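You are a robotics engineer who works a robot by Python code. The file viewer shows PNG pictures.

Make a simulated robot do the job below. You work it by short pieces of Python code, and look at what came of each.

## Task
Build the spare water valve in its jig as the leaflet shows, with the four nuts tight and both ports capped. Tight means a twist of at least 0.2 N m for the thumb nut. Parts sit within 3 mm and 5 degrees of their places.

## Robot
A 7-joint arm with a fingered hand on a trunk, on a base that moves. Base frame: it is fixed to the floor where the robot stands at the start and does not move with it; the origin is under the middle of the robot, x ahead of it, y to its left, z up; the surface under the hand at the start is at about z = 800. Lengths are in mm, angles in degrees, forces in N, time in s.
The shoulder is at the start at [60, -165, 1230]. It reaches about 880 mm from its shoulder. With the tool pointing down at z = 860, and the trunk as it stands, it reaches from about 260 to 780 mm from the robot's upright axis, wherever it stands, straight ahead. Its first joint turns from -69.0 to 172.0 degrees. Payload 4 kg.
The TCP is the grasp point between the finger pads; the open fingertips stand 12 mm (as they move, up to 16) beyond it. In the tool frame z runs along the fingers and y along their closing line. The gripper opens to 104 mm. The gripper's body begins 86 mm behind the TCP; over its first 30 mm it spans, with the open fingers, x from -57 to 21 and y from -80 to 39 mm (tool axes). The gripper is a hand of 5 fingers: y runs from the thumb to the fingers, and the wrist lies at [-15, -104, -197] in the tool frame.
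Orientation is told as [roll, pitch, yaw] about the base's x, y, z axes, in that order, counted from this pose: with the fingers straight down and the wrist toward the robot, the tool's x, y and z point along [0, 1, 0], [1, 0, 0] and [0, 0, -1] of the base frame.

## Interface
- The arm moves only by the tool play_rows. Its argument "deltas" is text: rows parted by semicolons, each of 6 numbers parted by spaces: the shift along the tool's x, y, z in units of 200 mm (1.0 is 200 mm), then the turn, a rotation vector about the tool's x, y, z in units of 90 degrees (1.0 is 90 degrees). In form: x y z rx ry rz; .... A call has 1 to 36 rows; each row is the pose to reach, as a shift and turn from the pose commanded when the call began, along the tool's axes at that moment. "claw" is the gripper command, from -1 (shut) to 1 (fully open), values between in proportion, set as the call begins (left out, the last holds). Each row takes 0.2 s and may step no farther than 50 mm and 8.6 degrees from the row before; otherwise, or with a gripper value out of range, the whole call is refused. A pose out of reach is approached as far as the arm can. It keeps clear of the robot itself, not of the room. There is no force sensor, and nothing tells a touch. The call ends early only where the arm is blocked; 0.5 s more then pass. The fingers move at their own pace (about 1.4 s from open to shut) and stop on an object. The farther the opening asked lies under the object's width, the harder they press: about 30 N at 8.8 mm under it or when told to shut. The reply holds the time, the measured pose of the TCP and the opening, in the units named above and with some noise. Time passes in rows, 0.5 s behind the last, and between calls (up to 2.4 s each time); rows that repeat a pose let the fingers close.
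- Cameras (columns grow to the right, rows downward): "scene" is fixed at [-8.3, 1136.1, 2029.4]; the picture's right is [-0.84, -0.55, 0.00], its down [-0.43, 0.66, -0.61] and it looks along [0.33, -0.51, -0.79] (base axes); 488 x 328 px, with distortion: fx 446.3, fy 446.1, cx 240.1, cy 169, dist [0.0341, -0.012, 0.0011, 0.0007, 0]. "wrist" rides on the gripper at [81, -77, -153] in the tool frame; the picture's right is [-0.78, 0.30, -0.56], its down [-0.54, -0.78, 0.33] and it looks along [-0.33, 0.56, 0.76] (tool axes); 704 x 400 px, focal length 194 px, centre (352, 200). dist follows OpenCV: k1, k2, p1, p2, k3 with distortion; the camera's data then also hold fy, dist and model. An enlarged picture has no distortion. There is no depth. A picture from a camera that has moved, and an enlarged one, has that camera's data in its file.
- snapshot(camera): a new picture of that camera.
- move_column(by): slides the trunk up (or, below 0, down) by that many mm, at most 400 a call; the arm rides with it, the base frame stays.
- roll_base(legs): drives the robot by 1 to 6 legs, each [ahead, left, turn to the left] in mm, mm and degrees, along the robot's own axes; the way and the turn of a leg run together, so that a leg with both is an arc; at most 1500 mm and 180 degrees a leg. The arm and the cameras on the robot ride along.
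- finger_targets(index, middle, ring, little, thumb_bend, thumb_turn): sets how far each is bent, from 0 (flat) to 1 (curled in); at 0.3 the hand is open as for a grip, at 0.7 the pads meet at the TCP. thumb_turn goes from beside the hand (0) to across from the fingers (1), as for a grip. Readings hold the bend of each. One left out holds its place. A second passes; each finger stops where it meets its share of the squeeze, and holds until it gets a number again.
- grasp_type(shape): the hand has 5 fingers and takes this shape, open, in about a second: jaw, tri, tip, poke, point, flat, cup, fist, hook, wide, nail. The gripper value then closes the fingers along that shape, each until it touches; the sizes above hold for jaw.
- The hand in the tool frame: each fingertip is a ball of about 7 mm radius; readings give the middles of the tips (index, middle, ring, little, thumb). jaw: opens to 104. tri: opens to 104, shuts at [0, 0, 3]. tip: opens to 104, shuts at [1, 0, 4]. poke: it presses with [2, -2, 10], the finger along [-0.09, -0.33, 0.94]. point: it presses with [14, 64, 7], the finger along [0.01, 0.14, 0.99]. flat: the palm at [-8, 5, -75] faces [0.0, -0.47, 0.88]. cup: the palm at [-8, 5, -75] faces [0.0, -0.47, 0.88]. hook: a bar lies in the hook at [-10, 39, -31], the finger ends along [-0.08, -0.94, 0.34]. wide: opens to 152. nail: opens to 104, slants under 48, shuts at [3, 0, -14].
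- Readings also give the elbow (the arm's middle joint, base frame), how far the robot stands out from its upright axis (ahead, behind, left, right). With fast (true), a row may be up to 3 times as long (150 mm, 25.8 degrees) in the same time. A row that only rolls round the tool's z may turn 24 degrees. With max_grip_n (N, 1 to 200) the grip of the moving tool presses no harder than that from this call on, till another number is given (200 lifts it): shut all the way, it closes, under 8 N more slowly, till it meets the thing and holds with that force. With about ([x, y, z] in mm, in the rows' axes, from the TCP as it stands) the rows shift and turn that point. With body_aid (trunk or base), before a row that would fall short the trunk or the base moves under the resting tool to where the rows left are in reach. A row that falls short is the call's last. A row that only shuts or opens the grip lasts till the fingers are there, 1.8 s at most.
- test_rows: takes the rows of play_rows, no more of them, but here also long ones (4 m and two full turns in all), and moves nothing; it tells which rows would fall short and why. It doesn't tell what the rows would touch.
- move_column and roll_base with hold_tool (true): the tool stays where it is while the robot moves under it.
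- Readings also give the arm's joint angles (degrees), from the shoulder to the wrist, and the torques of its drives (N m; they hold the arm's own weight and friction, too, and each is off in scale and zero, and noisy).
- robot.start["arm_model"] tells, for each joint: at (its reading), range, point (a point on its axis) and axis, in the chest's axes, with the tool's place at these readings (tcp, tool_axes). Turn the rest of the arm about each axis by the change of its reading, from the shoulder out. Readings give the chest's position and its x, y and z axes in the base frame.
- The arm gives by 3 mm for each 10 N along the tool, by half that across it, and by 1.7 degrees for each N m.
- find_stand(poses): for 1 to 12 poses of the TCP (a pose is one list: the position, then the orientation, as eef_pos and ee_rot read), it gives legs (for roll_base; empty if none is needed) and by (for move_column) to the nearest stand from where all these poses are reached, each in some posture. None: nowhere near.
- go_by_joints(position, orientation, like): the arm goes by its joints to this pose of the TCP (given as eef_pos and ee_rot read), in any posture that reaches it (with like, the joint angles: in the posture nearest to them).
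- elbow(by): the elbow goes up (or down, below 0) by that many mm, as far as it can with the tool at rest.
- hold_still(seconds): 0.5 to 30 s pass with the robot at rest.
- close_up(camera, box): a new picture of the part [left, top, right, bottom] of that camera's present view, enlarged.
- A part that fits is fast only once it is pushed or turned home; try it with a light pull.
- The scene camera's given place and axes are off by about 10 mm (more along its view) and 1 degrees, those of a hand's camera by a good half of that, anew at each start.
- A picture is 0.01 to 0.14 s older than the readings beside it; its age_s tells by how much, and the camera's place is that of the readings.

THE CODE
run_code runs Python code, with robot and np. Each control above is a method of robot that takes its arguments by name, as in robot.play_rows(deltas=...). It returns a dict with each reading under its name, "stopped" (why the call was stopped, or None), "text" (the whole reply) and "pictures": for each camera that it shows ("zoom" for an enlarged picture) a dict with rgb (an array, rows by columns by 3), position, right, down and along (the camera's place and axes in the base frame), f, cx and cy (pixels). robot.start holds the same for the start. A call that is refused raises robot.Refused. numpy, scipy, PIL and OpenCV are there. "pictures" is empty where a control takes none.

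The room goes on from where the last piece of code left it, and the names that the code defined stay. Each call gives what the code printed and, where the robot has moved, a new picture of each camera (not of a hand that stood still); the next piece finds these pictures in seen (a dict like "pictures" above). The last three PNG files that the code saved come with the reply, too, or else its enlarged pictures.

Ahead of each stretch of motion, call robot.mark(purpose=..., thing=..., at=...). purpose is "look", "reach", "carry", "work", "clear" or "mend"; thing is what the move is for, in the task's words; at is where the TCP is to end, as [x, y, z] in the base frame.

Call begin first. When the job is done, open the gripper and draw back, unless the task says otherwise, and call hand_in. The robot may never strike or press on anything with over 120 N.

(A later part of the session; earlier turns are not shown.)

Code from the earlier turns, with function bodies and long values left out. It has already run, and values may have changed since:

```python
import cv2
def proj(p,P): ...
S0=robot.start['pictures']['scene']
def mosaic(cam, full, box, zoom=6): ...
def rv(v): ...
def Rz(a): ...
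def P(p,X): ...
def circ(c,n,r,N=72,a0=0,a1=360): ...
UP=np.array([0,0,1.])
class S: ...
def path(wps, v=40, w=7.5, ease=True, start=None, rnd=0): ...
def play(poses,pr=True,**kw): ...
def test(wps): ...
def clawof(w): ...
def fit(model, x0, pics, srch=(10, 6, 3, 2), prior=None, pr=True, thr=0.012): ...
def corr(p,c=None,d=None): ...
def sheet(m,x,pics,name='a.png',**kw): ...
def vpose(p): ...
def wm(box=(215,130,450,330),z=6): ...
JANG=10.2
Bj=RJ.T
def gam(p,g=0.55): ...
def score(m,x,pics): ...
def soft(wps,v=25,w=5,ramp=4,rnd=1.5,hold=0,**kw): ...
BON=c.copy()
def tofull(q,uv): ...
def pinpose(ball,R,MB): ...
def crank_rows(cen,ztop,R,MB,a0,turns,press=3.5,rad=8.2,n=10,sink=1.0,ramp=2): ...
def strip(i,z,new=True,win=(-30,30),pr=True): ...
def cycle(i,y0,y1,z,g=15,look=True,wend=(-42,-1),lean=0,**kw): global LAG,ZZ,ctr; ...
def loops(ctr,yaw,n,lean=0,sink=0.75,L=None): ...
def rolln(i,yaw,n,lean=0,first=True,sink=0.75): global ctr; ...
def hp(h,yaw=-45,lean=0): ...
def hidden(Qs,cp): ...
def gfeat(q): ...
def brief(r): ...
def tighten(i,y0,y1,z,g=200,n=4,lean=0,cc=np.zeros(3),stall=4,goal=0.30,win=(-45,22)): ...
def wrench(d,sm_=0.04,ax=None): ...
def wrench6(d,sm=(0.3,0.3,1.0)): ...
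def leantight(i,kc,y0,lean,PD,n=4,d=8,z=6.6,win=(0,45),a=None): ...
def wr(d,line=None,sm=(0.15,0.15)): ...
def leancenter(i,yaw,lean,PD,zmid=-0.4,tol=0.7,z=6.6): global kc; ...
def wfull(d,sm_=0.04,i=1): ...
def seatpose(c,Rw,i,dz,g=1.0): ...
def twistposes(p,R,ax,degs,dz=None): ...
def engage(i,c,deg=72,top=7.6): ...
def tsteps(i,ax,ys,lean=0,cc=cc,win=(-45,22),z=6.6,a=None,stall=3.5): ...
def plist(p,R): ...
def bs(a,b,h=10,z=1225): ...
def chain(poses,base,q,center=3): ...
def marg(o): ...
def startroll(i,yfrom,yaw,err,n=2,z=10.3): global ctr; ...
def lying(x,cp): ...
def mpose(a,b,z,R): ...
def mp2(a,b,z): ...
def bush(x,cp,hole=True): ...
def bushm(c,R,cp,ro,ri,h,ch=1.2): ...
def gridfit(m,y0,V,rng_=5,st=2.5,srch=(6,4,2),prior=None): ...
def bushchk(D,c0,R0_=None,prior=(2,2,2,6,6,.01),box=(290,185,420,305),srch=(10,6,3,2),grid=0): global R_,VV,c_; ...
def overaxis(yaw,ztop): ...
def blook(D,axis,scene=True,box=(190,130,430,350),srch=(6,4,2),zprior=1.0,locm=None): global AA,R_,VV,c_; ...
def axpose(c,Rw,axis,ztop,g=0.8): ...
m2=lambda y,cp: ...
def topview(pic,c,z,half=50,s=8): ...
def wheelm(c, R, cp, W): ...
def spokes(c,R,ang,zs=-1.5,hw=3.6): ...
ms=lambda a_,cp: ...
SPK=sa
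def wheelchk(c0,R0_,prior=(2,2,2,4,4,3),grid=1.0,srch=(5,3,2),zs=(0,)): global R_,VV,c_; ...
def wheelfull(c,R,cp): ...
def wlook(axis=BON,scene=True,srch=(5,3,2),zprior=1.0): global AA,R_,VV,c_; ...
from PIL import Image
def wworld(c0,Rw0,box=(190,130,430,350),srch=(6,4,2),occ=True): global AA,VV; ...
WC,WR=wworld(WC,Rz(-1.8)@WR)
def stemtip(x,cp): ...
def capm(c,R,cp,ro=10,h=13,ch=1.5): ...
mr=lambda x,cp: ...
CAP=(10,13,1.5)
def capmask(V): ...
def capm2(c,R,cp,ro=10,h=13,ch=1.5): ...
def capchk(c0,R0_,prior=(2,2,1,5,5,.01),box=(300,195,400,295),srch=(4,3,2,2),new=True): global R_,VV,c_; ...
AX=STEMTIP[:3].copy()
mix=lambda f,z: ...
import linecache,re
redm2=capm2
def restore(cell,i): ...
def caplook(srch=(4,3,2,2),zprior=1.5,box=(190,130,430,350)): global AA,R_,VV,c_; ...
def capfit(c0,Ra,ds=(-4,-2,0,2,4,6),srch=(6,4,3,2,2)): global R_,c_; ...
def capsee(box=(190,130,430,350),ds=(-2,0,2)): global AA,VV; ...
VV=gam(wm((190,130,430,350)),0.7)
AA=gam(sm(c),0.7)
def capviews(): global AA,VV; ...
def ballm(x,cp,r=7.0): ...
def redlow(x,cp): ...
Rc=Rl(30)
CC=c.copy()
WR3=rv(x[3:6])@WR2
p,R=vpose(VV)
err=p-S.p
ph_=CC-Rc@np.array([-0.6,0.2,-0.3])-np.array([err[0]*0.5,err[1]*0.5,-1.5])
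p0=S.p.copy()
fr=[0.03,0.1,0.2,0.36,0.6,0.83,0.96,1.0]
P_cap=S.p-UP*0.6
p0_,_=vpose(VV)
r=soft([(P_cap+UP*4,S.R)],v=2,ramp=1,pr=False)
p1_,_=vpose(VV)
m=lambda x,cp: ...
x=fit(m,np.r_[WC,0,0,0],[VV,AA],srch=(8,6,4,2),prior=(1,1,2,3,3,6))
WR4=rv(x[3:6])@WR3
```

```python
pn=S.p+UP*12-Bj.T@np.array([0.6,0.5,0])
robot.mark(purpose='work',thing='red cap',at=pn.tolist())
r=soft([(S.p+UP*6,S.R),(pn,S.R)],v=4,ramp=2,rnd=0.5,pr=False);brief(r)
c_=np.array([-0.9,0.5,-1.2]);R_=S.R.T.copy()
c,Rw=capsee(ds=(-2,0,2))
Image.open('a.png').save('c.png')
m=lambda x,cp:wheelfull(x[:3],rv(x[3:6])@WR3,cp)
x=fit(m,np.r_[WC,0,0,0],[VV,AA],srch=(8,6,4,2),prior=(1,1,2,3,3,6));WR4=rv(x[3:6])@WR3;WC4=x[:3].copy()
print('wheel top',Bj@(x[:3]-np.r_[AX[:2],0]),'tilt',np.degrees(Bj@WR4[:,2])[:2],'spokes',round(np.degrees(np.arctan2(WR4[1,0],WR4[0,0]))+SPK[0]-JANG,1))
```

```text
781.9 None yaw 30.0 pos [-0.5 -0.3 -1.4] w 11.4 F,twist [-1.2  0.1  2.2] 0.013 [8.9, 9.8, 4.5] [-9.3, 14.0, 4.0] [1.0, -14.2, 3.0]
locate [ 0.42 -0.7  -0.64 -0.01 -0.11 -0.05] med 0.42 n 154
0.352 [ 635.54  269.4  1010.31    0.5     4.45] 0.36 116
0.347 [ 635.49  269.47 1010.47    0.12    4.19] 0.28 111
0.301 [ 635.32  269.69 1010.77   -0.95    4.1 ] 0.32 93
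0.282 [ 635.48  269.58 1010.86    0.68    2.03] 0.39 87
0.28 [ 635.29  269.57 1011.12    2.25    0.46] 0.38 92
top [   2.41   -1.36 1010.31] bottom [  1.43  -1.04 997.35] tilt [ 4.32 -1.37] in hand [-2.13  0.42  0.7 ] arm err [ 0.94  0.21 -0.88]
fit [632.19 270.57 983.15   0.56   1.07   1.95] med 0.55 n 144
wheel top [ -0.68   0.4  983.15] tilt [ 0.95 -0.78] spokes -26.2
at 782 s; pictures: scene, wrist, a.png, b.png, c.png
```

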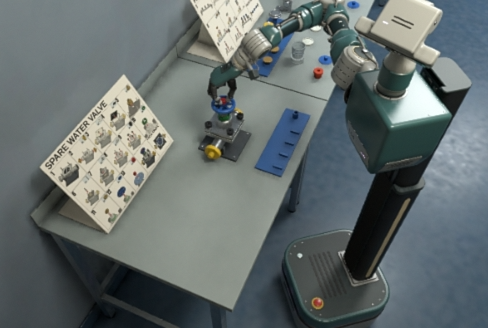

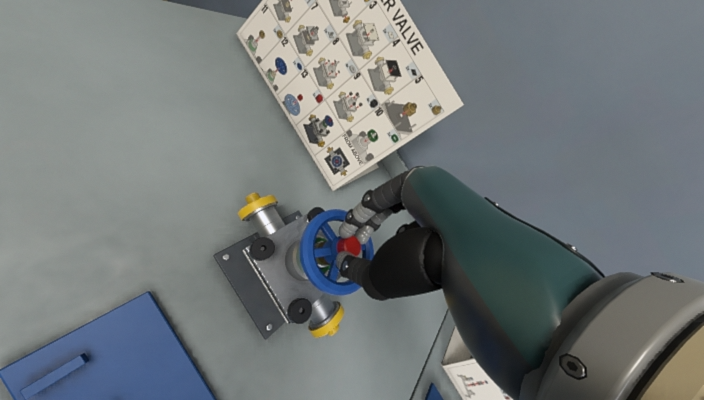

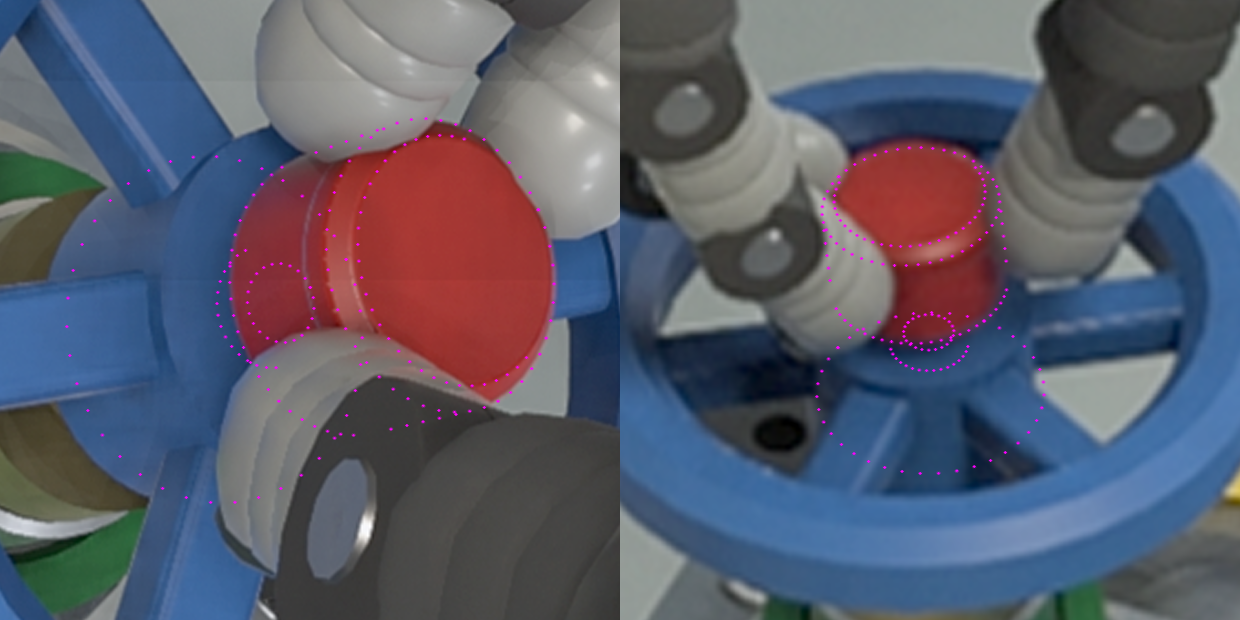

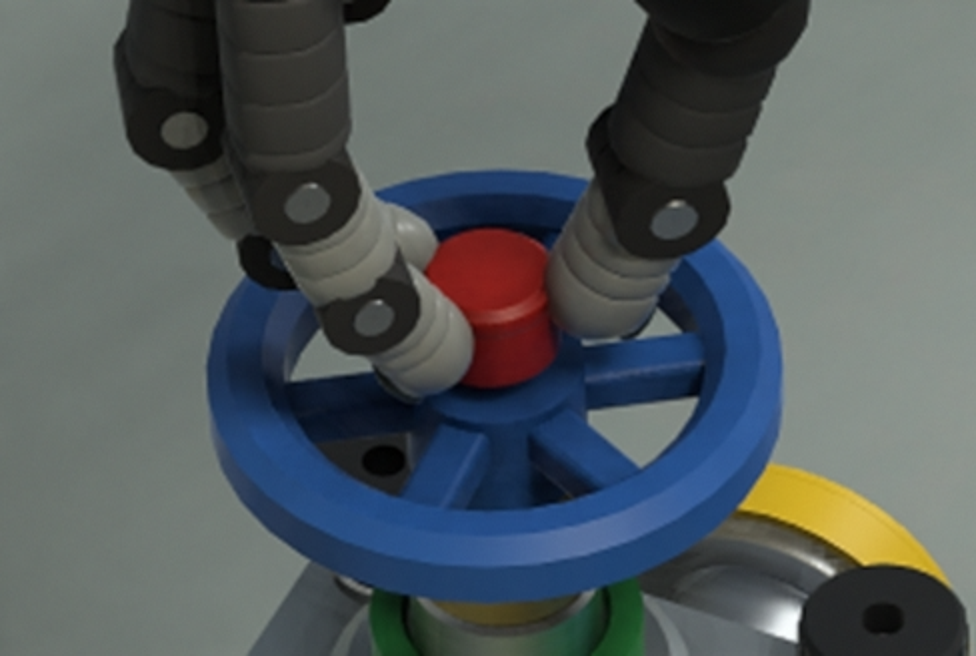

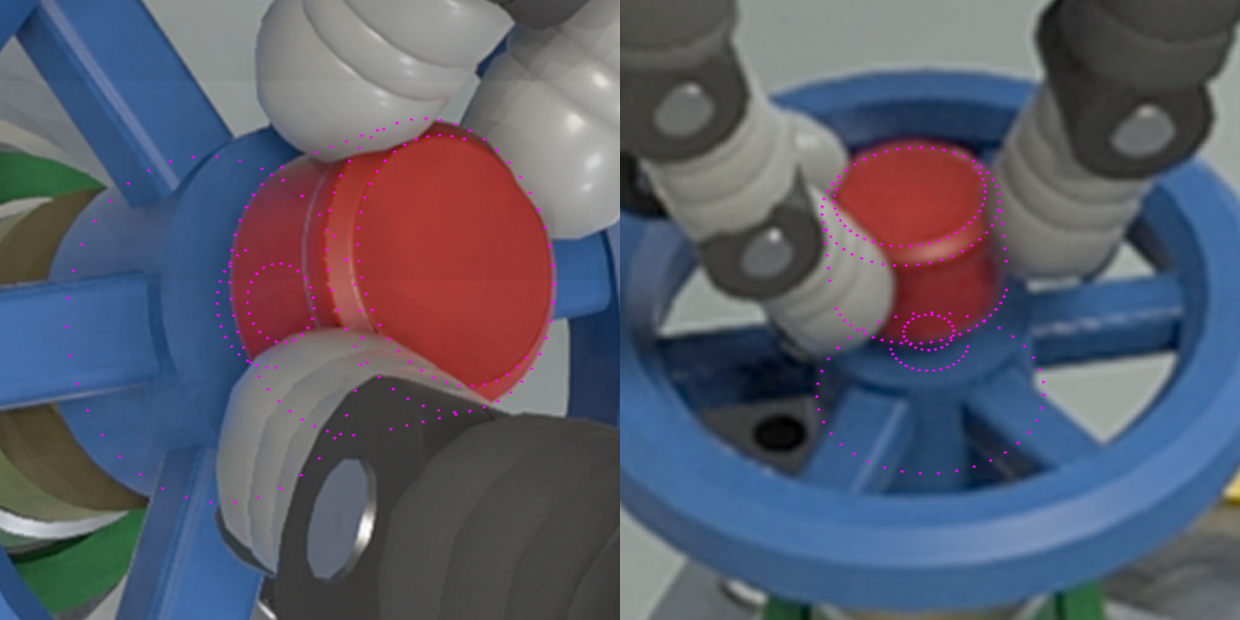

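```python
x=fit(m,np.r_[WC4[:2]+[1.5,0],993.5,0,0,0],[VV,AA],srch=(10,8,6,4,2),prior=(2,2,3,3,3,6));WR4=rv(x[3:6])@WR3
print('wheel top',Bj@(x[:3]-np.r_[BON[:2],0]),'tilt',np.degrees(Bj@WR4[:,2])[:2],'spokes',round(np.degrees(np.arctan2(WR4[1,0],WR4[0,0]))+SPK[0]-JANG,1))
sheet(m,x,[VV,AA],'c.png',size=620,pad=60)
print('cap',Bj@(c-np.r_[BON[:2],0]), S.p, P_cap)
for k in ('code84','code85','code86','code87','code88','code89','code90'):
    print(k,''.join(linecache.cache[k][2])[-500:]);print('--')
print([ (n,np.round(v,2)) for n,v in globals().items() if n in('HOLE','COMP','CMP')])
for k,(d,w,p,R) in enumerate(S.log[50:85]):
    if 'joint angles' in d: print(k+50,d['time_s'],np.round(d['eef_pos'],1),np.round(d['ee_rot']),d['gripper_width'],'F',wrench(d)[0])
```

```text
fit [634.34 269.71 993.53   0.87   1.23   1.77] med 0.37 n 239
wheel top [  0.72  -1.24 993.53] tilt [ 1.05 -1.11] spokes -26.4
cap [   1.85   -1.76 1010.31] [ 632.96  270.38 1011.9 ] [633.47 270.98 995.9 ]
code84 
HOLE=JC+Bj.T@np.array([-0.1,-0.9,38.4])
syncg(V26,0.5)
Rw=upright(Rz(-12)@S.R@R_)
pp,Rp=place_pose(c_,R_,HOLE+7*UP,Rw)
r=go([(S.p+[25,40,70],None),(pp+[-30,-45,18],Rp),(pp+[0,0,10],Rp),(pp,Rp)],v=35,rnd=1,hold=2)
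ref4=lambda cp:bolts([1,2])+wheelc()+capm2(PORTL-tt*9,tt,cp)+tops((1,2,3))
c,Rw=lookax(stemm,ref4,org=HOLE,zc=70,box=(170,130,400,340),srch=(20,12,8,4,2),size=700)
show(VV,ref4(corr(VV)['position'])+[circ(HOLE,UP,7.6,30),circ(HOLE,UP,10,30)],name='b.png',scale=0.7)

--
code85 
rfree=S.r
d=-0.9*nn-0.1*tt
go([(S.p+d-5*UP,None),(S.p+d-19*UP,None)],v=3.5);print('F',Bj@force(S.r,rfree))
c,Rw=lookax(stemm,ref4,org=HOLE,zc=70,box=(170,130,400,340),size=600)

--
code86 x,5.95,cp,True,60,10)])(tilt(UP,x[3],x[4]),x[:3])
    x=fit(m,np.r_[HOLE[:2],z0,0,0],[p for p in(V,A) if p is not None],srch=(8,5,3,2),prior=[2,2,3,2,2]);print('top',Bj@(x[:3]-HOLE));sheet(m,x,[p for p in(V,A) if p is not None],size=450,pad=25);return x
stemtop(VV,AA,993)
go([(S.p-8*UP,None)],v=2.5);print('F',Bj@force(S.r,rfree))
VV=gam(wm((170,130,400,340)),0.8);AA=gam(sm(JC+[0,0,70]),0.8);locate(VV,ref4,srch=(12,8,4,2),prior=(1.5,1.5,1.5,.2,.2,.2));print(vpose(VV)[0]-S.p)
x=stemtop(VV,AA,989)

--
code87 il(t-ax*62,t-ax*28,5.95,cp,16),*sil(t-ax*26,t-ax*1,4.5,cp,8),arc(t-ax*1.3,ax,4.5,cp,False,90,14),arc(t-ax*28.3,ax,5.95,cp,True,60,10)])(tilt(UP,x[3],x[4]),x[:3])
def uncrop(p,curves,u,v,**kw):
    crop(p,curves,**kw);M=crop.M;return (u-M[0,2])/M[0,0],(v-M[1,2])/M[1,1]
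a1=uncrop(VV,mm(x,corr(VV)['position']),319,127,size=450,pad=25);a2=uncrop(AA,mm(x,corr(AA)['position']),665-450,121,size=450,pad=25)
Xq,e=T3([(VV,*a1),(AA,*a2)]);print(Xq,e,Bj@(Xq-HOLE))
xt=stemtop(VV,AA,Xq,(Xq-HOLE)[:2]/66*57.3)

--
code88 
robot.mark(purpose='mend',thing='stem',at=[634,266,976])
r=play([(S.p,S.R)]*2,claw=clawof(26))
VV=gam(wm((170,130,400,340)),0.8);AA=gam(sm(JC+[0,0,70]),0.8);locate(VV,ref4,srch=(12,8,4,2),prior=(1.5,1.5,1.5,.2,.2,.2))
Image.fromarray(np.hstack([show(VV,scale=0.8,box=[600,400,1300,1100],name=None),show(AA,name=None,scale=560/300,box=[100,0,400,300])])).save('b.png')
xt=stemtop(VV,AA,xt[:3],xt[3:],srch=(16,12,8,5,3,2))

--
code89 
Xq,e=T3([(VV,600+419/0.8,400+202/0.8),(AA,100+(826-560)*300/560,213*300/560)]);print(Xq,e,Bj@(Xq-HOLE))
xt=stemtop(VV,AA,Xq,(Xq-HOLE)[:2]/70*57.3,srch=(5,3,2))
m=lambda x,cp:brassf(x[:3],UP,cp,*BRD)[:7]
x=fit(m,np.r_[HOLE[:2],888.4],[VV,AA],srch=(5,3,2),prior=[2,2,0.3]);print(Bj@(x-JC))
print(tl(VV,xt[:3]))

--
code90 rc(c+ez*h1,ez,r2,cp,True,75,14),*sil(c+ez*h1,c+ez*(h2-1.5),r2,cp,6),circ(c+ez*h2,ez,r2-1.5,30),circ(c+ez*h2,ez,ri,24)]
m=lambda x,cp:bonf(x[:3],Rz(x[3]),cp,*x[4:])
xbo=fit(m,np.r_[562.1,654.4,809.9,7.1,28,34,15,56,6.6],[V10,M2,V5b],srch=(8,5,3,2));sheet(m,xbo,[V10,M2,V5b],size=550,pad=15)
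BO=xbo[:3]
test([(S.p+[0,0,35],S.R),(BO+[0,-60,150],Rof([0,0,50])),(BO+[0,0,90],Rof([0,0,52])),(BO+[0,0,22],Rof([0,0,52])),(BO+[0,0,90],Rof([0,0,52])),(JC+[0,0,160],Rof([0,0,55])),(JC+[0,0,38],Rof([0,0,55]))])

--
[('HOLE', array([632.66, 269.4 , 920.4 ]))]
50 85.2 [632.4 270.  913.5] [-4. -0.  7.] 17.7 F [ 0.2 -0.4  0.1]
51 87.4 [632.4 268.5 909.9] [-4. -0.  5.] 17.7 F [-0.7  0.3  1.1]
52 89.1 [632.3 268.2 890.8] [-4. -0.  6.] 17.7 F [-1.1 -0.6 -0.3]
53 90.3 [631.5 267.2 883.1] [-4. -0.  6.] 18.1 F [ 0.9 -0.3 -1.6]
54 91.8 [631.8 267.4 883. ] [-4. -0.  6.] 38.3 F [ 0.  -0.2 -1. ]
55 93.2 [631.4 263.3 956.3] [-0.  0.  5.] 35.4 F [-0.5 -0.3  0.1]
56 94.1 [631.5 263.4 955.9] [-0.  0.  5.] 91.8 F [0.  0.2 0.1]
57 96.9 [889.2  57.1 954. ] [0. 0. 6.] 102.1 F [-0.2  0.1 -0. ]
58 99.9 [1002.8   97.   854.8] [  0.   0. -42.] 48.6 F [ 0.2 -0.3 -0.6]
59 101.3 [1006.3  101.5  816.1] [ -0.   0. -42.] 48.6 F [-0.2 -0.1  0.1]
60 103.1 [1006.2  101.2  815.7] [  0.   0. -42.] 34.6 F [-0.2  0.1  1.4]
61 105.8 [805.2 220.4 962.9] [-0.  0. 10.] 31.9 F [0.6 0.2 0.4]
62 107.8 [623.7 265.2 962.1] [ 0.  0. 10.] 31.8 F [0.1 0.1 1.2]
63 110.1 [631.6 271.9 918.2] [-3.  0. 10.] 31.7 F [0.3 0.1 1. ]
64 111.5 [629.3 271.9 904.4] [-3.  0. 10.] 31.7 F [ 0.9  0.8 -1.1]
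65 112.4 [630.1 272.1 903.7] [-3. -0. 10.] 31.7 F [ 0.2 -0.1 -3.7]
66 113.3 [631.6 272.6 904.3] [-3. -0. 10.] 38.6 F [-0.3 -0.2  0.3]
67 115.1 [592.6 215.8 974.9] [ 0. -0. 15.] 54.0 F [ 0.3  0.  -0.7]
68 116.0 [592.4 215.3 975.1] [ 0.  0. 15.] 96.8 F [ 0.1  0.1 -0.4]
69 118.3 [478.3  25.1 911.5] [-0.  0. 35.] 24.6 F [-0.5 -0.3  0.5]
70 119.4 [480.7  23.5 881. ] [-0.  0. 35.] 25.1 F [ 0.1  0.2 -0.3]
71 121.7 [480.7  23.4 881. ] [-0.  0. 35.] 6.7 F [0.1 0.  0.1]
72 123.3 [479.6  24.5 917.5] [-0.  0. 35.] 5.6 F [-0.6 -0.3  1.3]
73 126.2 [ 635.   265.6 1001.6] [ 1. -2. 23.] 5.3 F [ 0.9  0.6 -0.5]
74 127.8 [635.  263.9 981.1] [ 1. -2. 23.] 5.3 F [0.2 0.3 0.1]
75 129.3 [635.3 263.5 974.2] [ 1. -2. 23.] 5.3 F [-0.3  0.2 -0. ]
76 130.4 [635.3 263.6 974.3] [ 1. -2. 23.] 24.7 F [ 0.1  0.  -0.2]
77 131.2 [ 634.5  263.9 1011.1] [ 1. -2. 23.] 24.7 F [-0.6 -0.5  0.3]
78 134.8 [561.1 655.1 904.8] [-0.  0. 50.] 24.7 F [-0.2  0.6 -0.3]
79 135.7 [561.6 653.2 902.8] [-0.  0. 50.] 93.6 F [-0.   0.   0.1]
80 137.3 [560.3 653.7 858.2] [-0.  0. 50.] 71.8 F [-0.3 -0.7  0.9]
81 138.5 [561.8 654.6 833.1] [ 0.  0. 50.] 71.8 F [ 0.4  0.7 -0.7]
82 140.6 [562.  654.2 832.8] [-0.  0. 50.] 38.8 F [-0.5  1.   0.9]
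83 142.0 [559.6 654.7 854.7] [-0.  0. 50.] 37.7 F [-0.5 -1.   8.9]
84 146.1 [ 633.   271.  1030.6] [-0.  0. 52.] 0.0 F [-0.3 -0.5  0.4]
at 782 s; pictures: c.png
```

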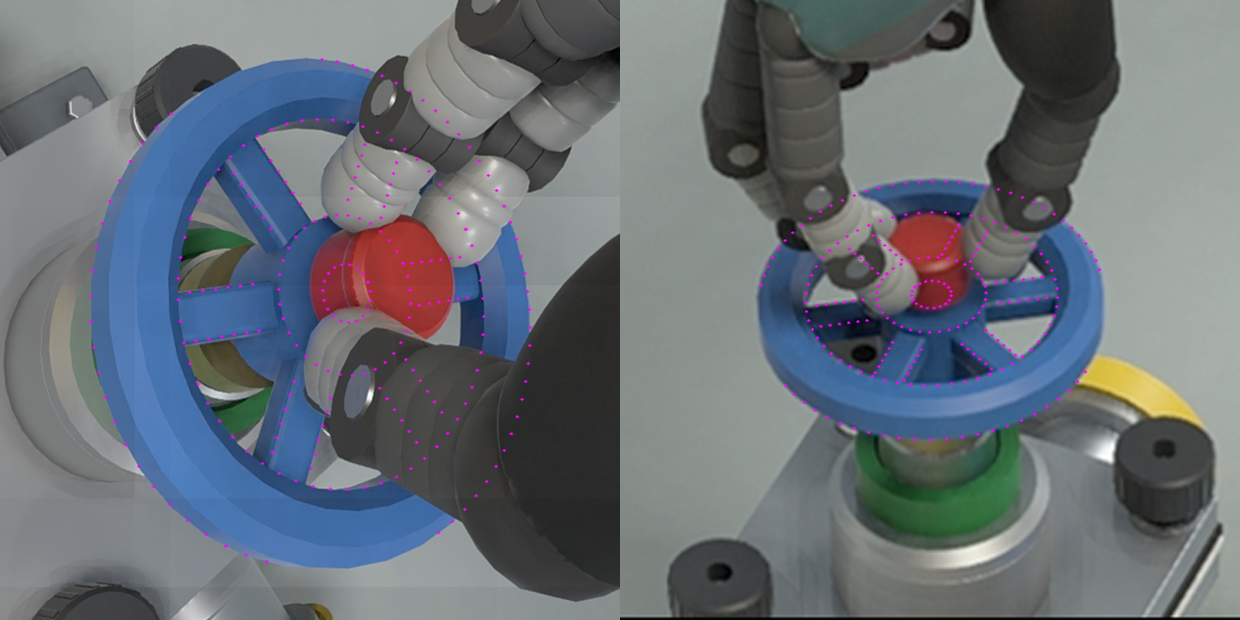

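```python
dR=Rz(-3.3);ax=np.r_[c[:2],S.p[2]]
pa=ax+dR@(S.p-ax)+Bj.T@np.array([-1.4,1.2,0])-UP*2.5;Ra_=dR@S.R
pb=pa-UP*7.0
robot.mark(purpose='mend',thing='stem',at=(pa-UP*15).tolist())
r=soft([(pa,Ra_),(pb,Ra_)],v=2.5,w=2,ramp=2,rnd=0.5,pr=False);brief(r)
def wcheck(z0,WR0,name='a.png'):
    capviews()
    m=lambda x,cp:wheelfull(x[:3],rv(x[3:6])@WR0,cp)
    x=fit(m,np.r_[BON[:2],z0,0,0,0],[VV,AA],srch=(12,8,6,4,2),prior=(2,2,3,3,3,6));W=rv(x[3:6])@WR0
    print('wheel top',Bj@(x[:3]-np.r_[BON[:2],0]),'tilt',np.degrees(Bj@W[:,2])[:2],'spokes',round(np.degrees(np.arctan2(W[1,0],W[0,0]))+SPK[0]-JANG,1))
    sheet(m,x,[VV,AA],name,size=620,pad=40);return x[:3],W
WC5,WR5=wcheck(984,WR)
```

```text
783.6 None yaw 26.5 pos [-0.8  0.4 -0.4] w 11.6 F,twist [-1.3  0.5 -1.5] 0.05 [8.9, 9.8, 4.5] [-9.3, 14.0, 4.0] [1.5, -13.7, 3.1]
locate [ 0.54  0.12 -0.38  0.01 -0.08  0.01] med 0.33 n 136
fit [632.45 270.21 984.42   0.37   0.08   0.4 ] med 0.33 n 245
wheel top [ -1.05  -0.42 984.42] tilt [-0.03 -0.36] spokes -29.6
at 784 s; pictures: scene, wrist, a.png
```

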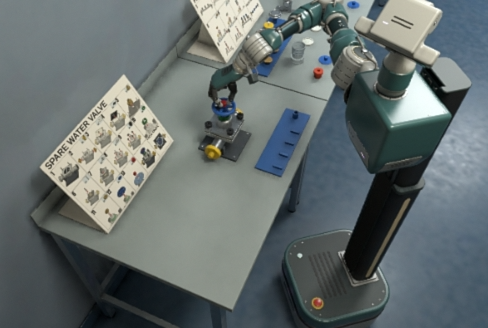

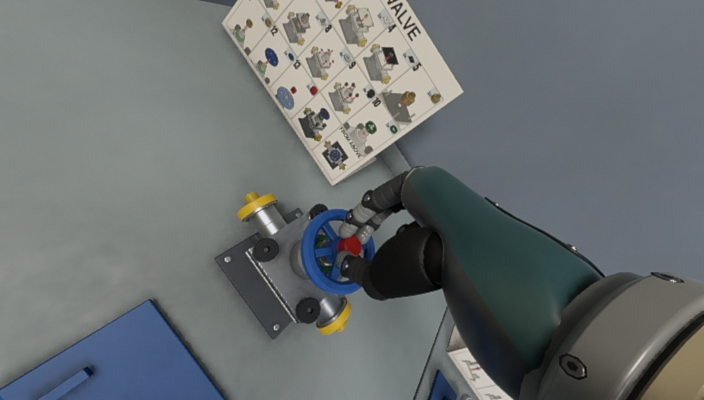

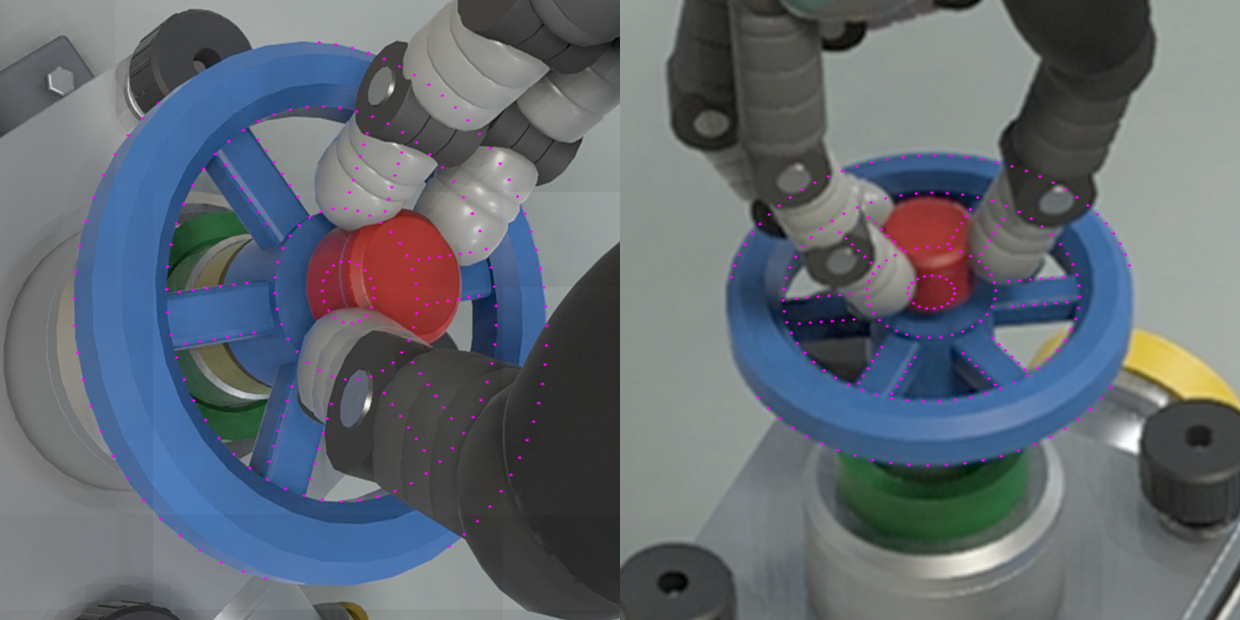

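```python
pb=S.p+Bj.T@np.array([0.6,0.2,0])-UP*9.5
robot.mark(purpose='mend',thing='stem',at=pb.tolist())
r=soft([(pb,S.R)],v=2.5,ramp=2,pr=False);brief(r)
WC5,WR5=wcheck(981.3,WR5,'c.png')
for z in (995.3,997):
    x1=fit(redlow,np.r_[BON[:2],z],[VV,AA],srch=(5,4,3,2),prior=(1,1,2),thr=0.008);print(score(redlow,x1,[VV,AA]))
m=lambda x,cp:[circ(WC5,UP,12.94,40)]+redm2(np.r_[WC5[:2],995.3],np.eye(3),cp,*CAP)
sheet(m,None,[VV,AA],'a.png',size=640,pad=50)
```

```text
785.0 None yaw 26.5 pos [-0.8  0.2  1.1] w 11.6 F,twist [-0.4 -0.6 -3.2] -0.054 [8.9, 9.8, 4.5] [-9.3, 14.0, 4.0] [1.5, -13.7, 3.1]
locate [ 1.31  0.53  0.17  0.01 -0.12  0.04] med 0.31 n 143
fit [632.79 270.46 981.63  -0.55   0.18  -0.24] med 0.39 n 237
wheel top [ -0.67  -0.23 981.63] tilt [0.24 0.14] spokes -29.9
fit [632.96 270.45 995.92] med 0.36 n 73
0.3437241635331952
fit [633.86 270.45 995.23] med 0.28 n 68
0.30759337574641893
at 785 s; pictures: scene, wrist, c.png, a.png
```

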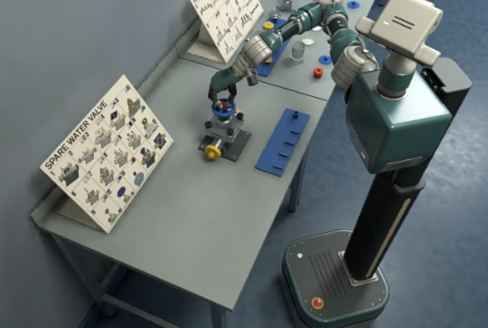

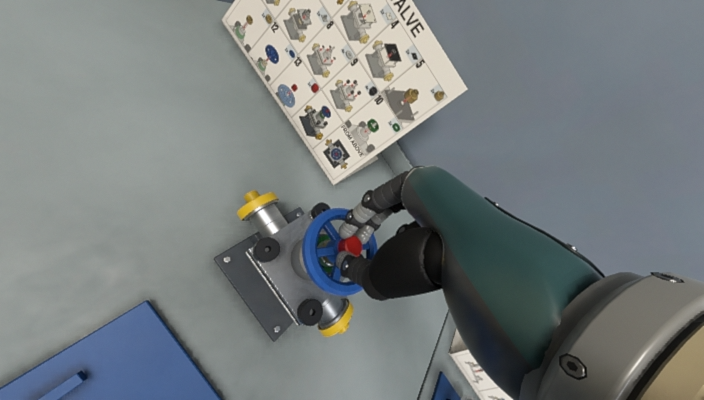

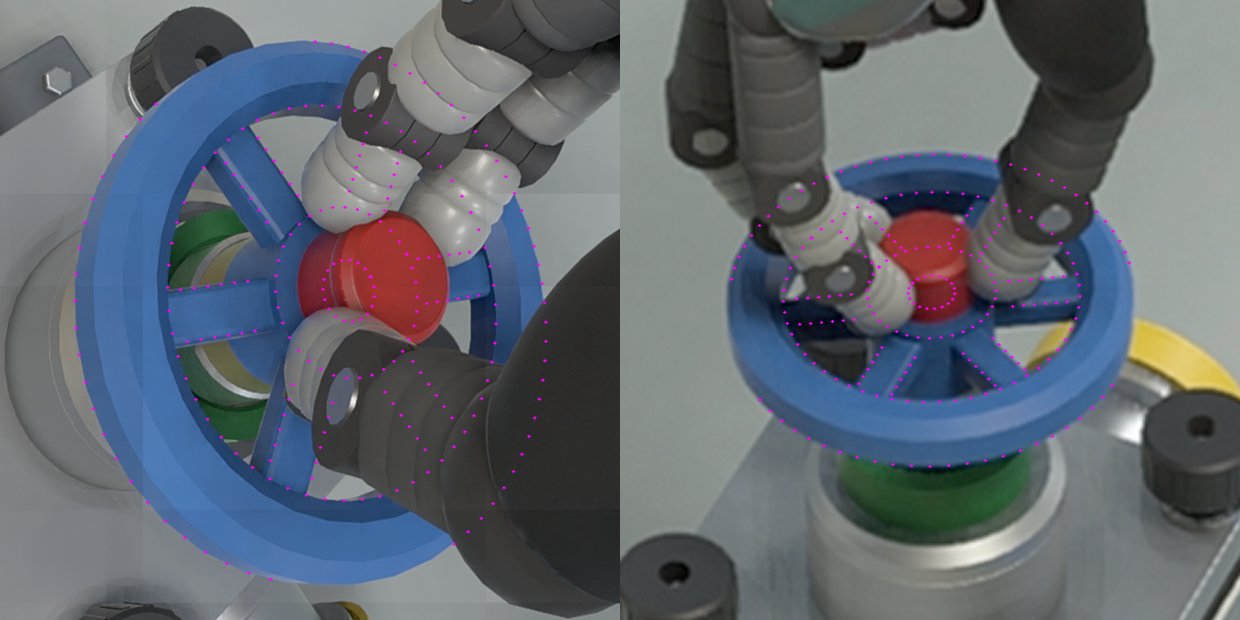

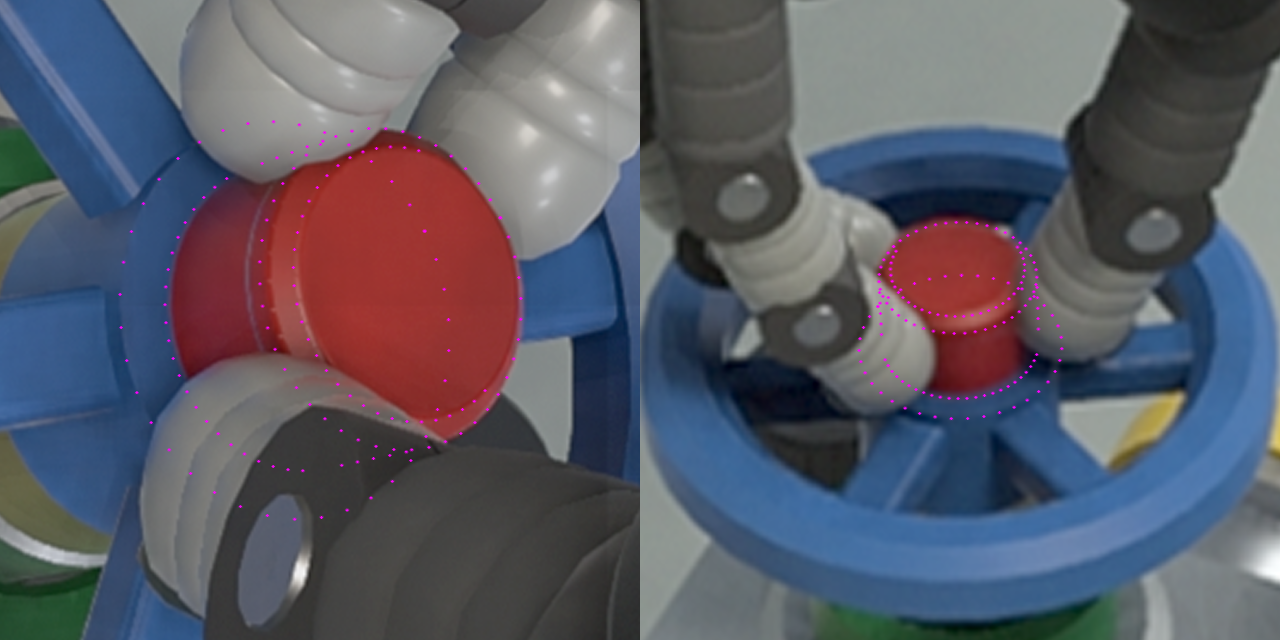

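```python
p1=S.p+UP*2
robot.mark(purpose='clear',thing='red cap',at=(p1+UP*40).tolist())
r=play([(S.p+UP*1,S.R),(p1,S.R),(p1,S.R)]+path([(p1+UP*40,S.R)],12,5,True,start=(p1,S.R)),pr=False,claw=clawof(30));brief(r)
WC5,WR5=wcheck(981.3,WR5,'c.png')
c,Rw=capfit(np.r_[WC5[:2],995.3],np.eye(3),ds=(-1.5,0,1.5))
print('cap vs bonnet axis',Bj@(c-np.r_[BON[:2],0]))
Image.fromarray(VV['rgb']).resize((1080,990)).save('b.png')
```

```text
786.9 None yaw 26.5 pos [-1.1 -1.  -1.5] w 29.7 F,twist [-0.5 -0.1  0.6] 0.012 [10.0, 21.9, 2.9] [-9.5, 21.8, 4.2] [0.0, -23.5, 3.6]
locate [ 0.39 -0.13  1.03 -0.01 -0.07 -0.05] med 0.21 n 142
fit [633.08 270.29 981.56   0.23  -0.16   0.08] med 0.28 n 320
wheel top [ -0.42  -0.44 981.56] tilt [ 0.05 -0.06] spokes -29.8
0.539 [632.92 270.42 995.45   0.15   0.19] 0.18 150
0.534 [633.03 270.35 995.34   0.58   0.47] 0.24 160
0.528 [633.05 270.33 995.29   0.68   0.55] 0.25 159
0.525 [633.03 270.34 995.32   0.68   0.56] 0.26 153
0.52 [632.97 270.39 995.38   0.35   0.27] 0.22 160
top [  0.01   0.12 995.45] bottom [ -0.03   0.16 982.45] tilt [ 0.16 -0.18] in hand [-1.04  0.44 37.16] arm err [-0.16 -0.78 -2.29]
cap vs bonnet axis [ -0.55  -0.29 995.45]
at 787 s; pictures: scene, wrist, c.png, a.png, b.png
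```

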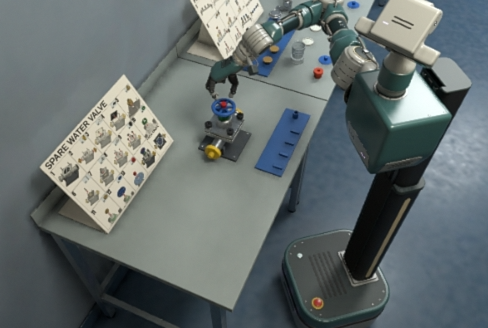

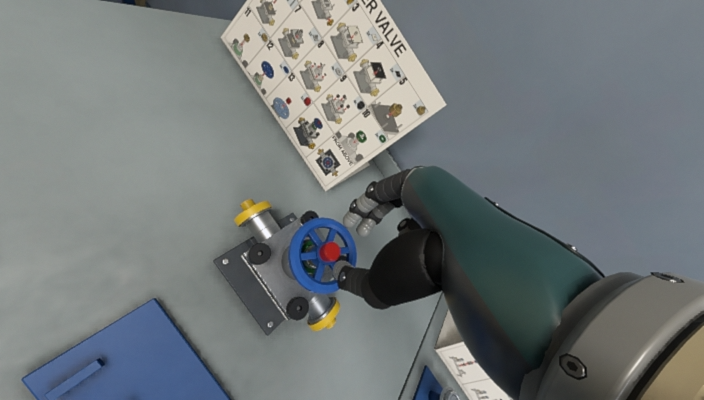

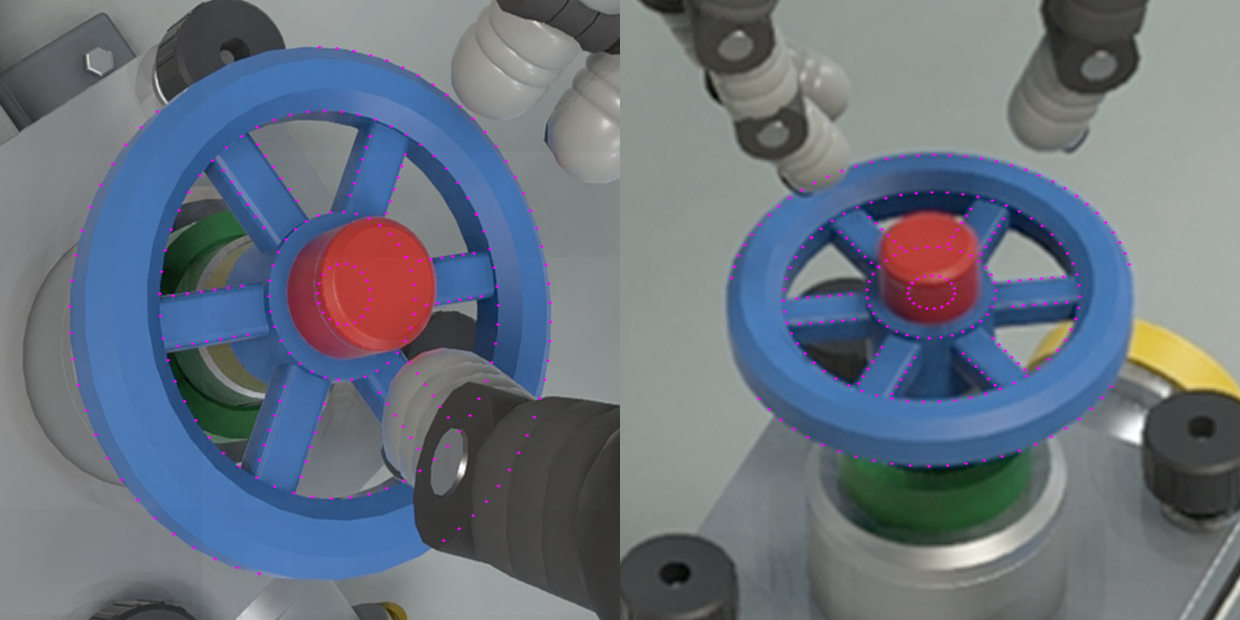

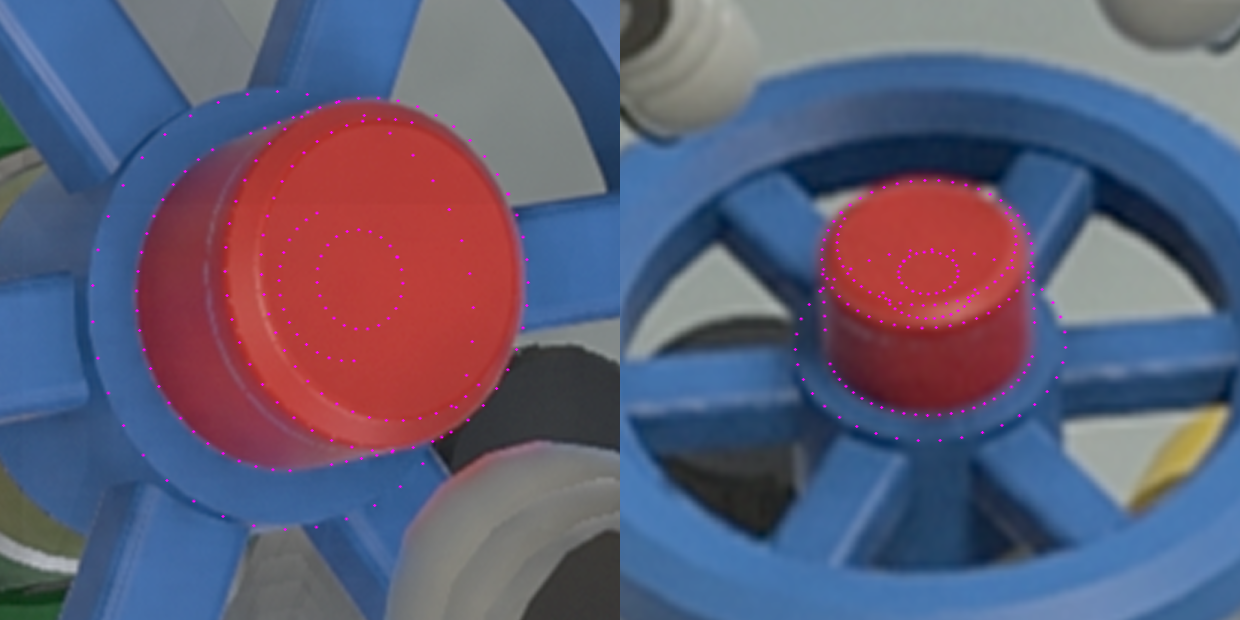

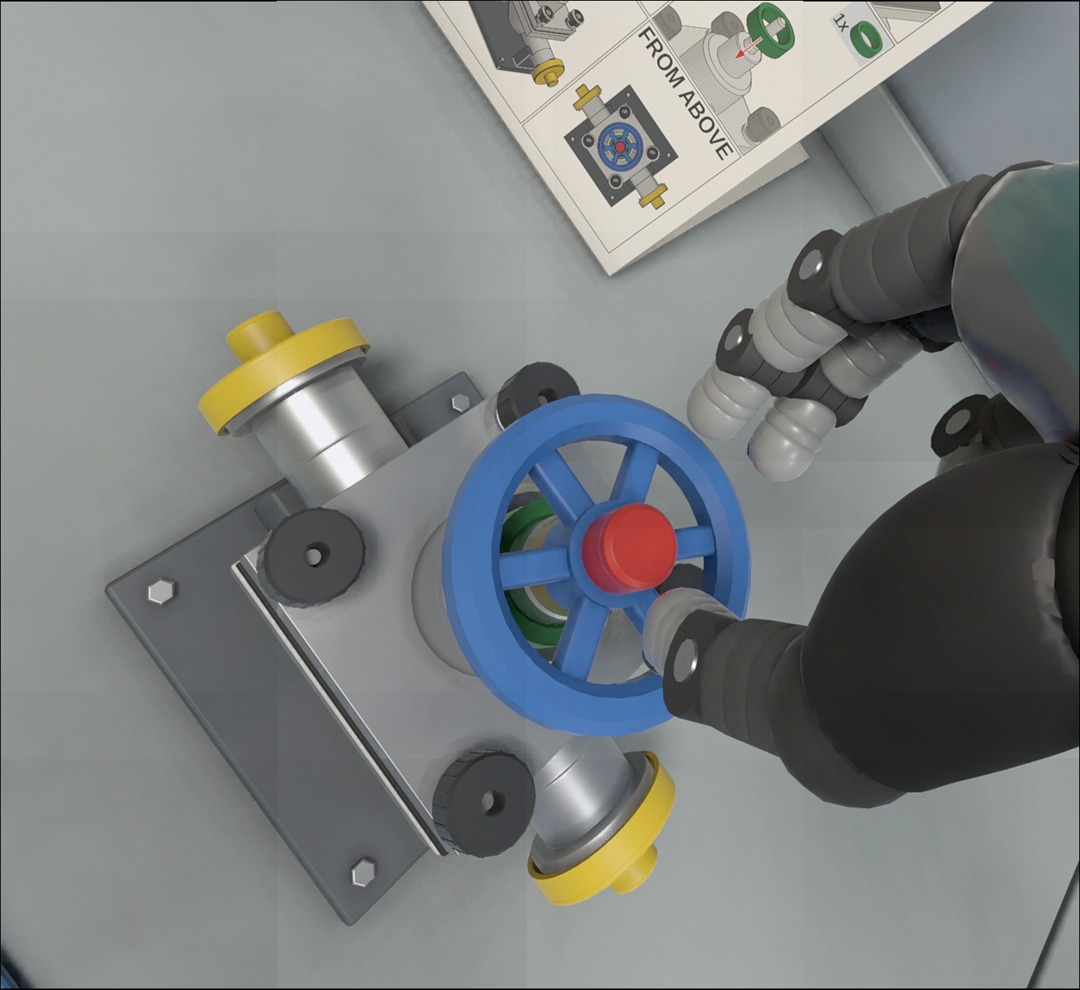

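```python
pe=S.p+np.array([-110,0,95]);wps=[(S.p+np.array([-25,0,55]),S.R),(pe,S.R)]
test(wps)
robot.mark(purpose='clear',thing='spare water valve',at=pe.tolist())
r=soft(wps,v=30,ramp=3,rnd=1.0,pr=False,claw=1.0,max_grip_n=200);brief(r)
now=robot.snapshot(camera='scene')['pictures']['scene']['rgb'];st=robot.start['pictures']['scene']['rgb']
Image.fromarray(np.vstack([cv2.resize(st,None,fx=2,fy=2,interpolation=cv2.INTER_CUBIC),cv2.resize(now,None,fx=2,fy=2,interpolation=cv2.INTER_CUBIC)])).save('a.png')
u,v=P(S0,np.r_[BON[:2],900])[0]
A_=mosaic('scene',S0,[u-45,v-45,u+45,v+45]);Image.fromarray(gam(A_,0.8)['rgb']).resize((900,900),Image.BICUBIC).save('b.png')
uu=proj(corr(S.w),np.array([np.r_[BON[:2],900]]))[0]
V_=gam(wm((uu[0]-75,uu[1]-80,uu[0]+75,uu[1]+80)),0.8);Image.fromarray(V_['rgb']).save('c.png')
```

```text
would fall short: row 2 (row 2: joint 4 at its end (1 is at the shoulder); short by 52.0 mm and 0.0 degrees; the last pose is in reach with the trunk moved by -100.0 mm; with body_aid the robot looks for a place from which the rows are in reach)

788.6 None yaw 26.4 pos [ 45.8  -6.3 -23.5] w 103.7 F,twist [ 0.3  0.3 -0.1] -0.016 [9.0, 59.3, 3.2] [-8.7, 59.1, 3.7] [-0.3, -60.0, 2.0]
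at 789 s; pictures: scene, wrist, a.png, b.png, c.png
```

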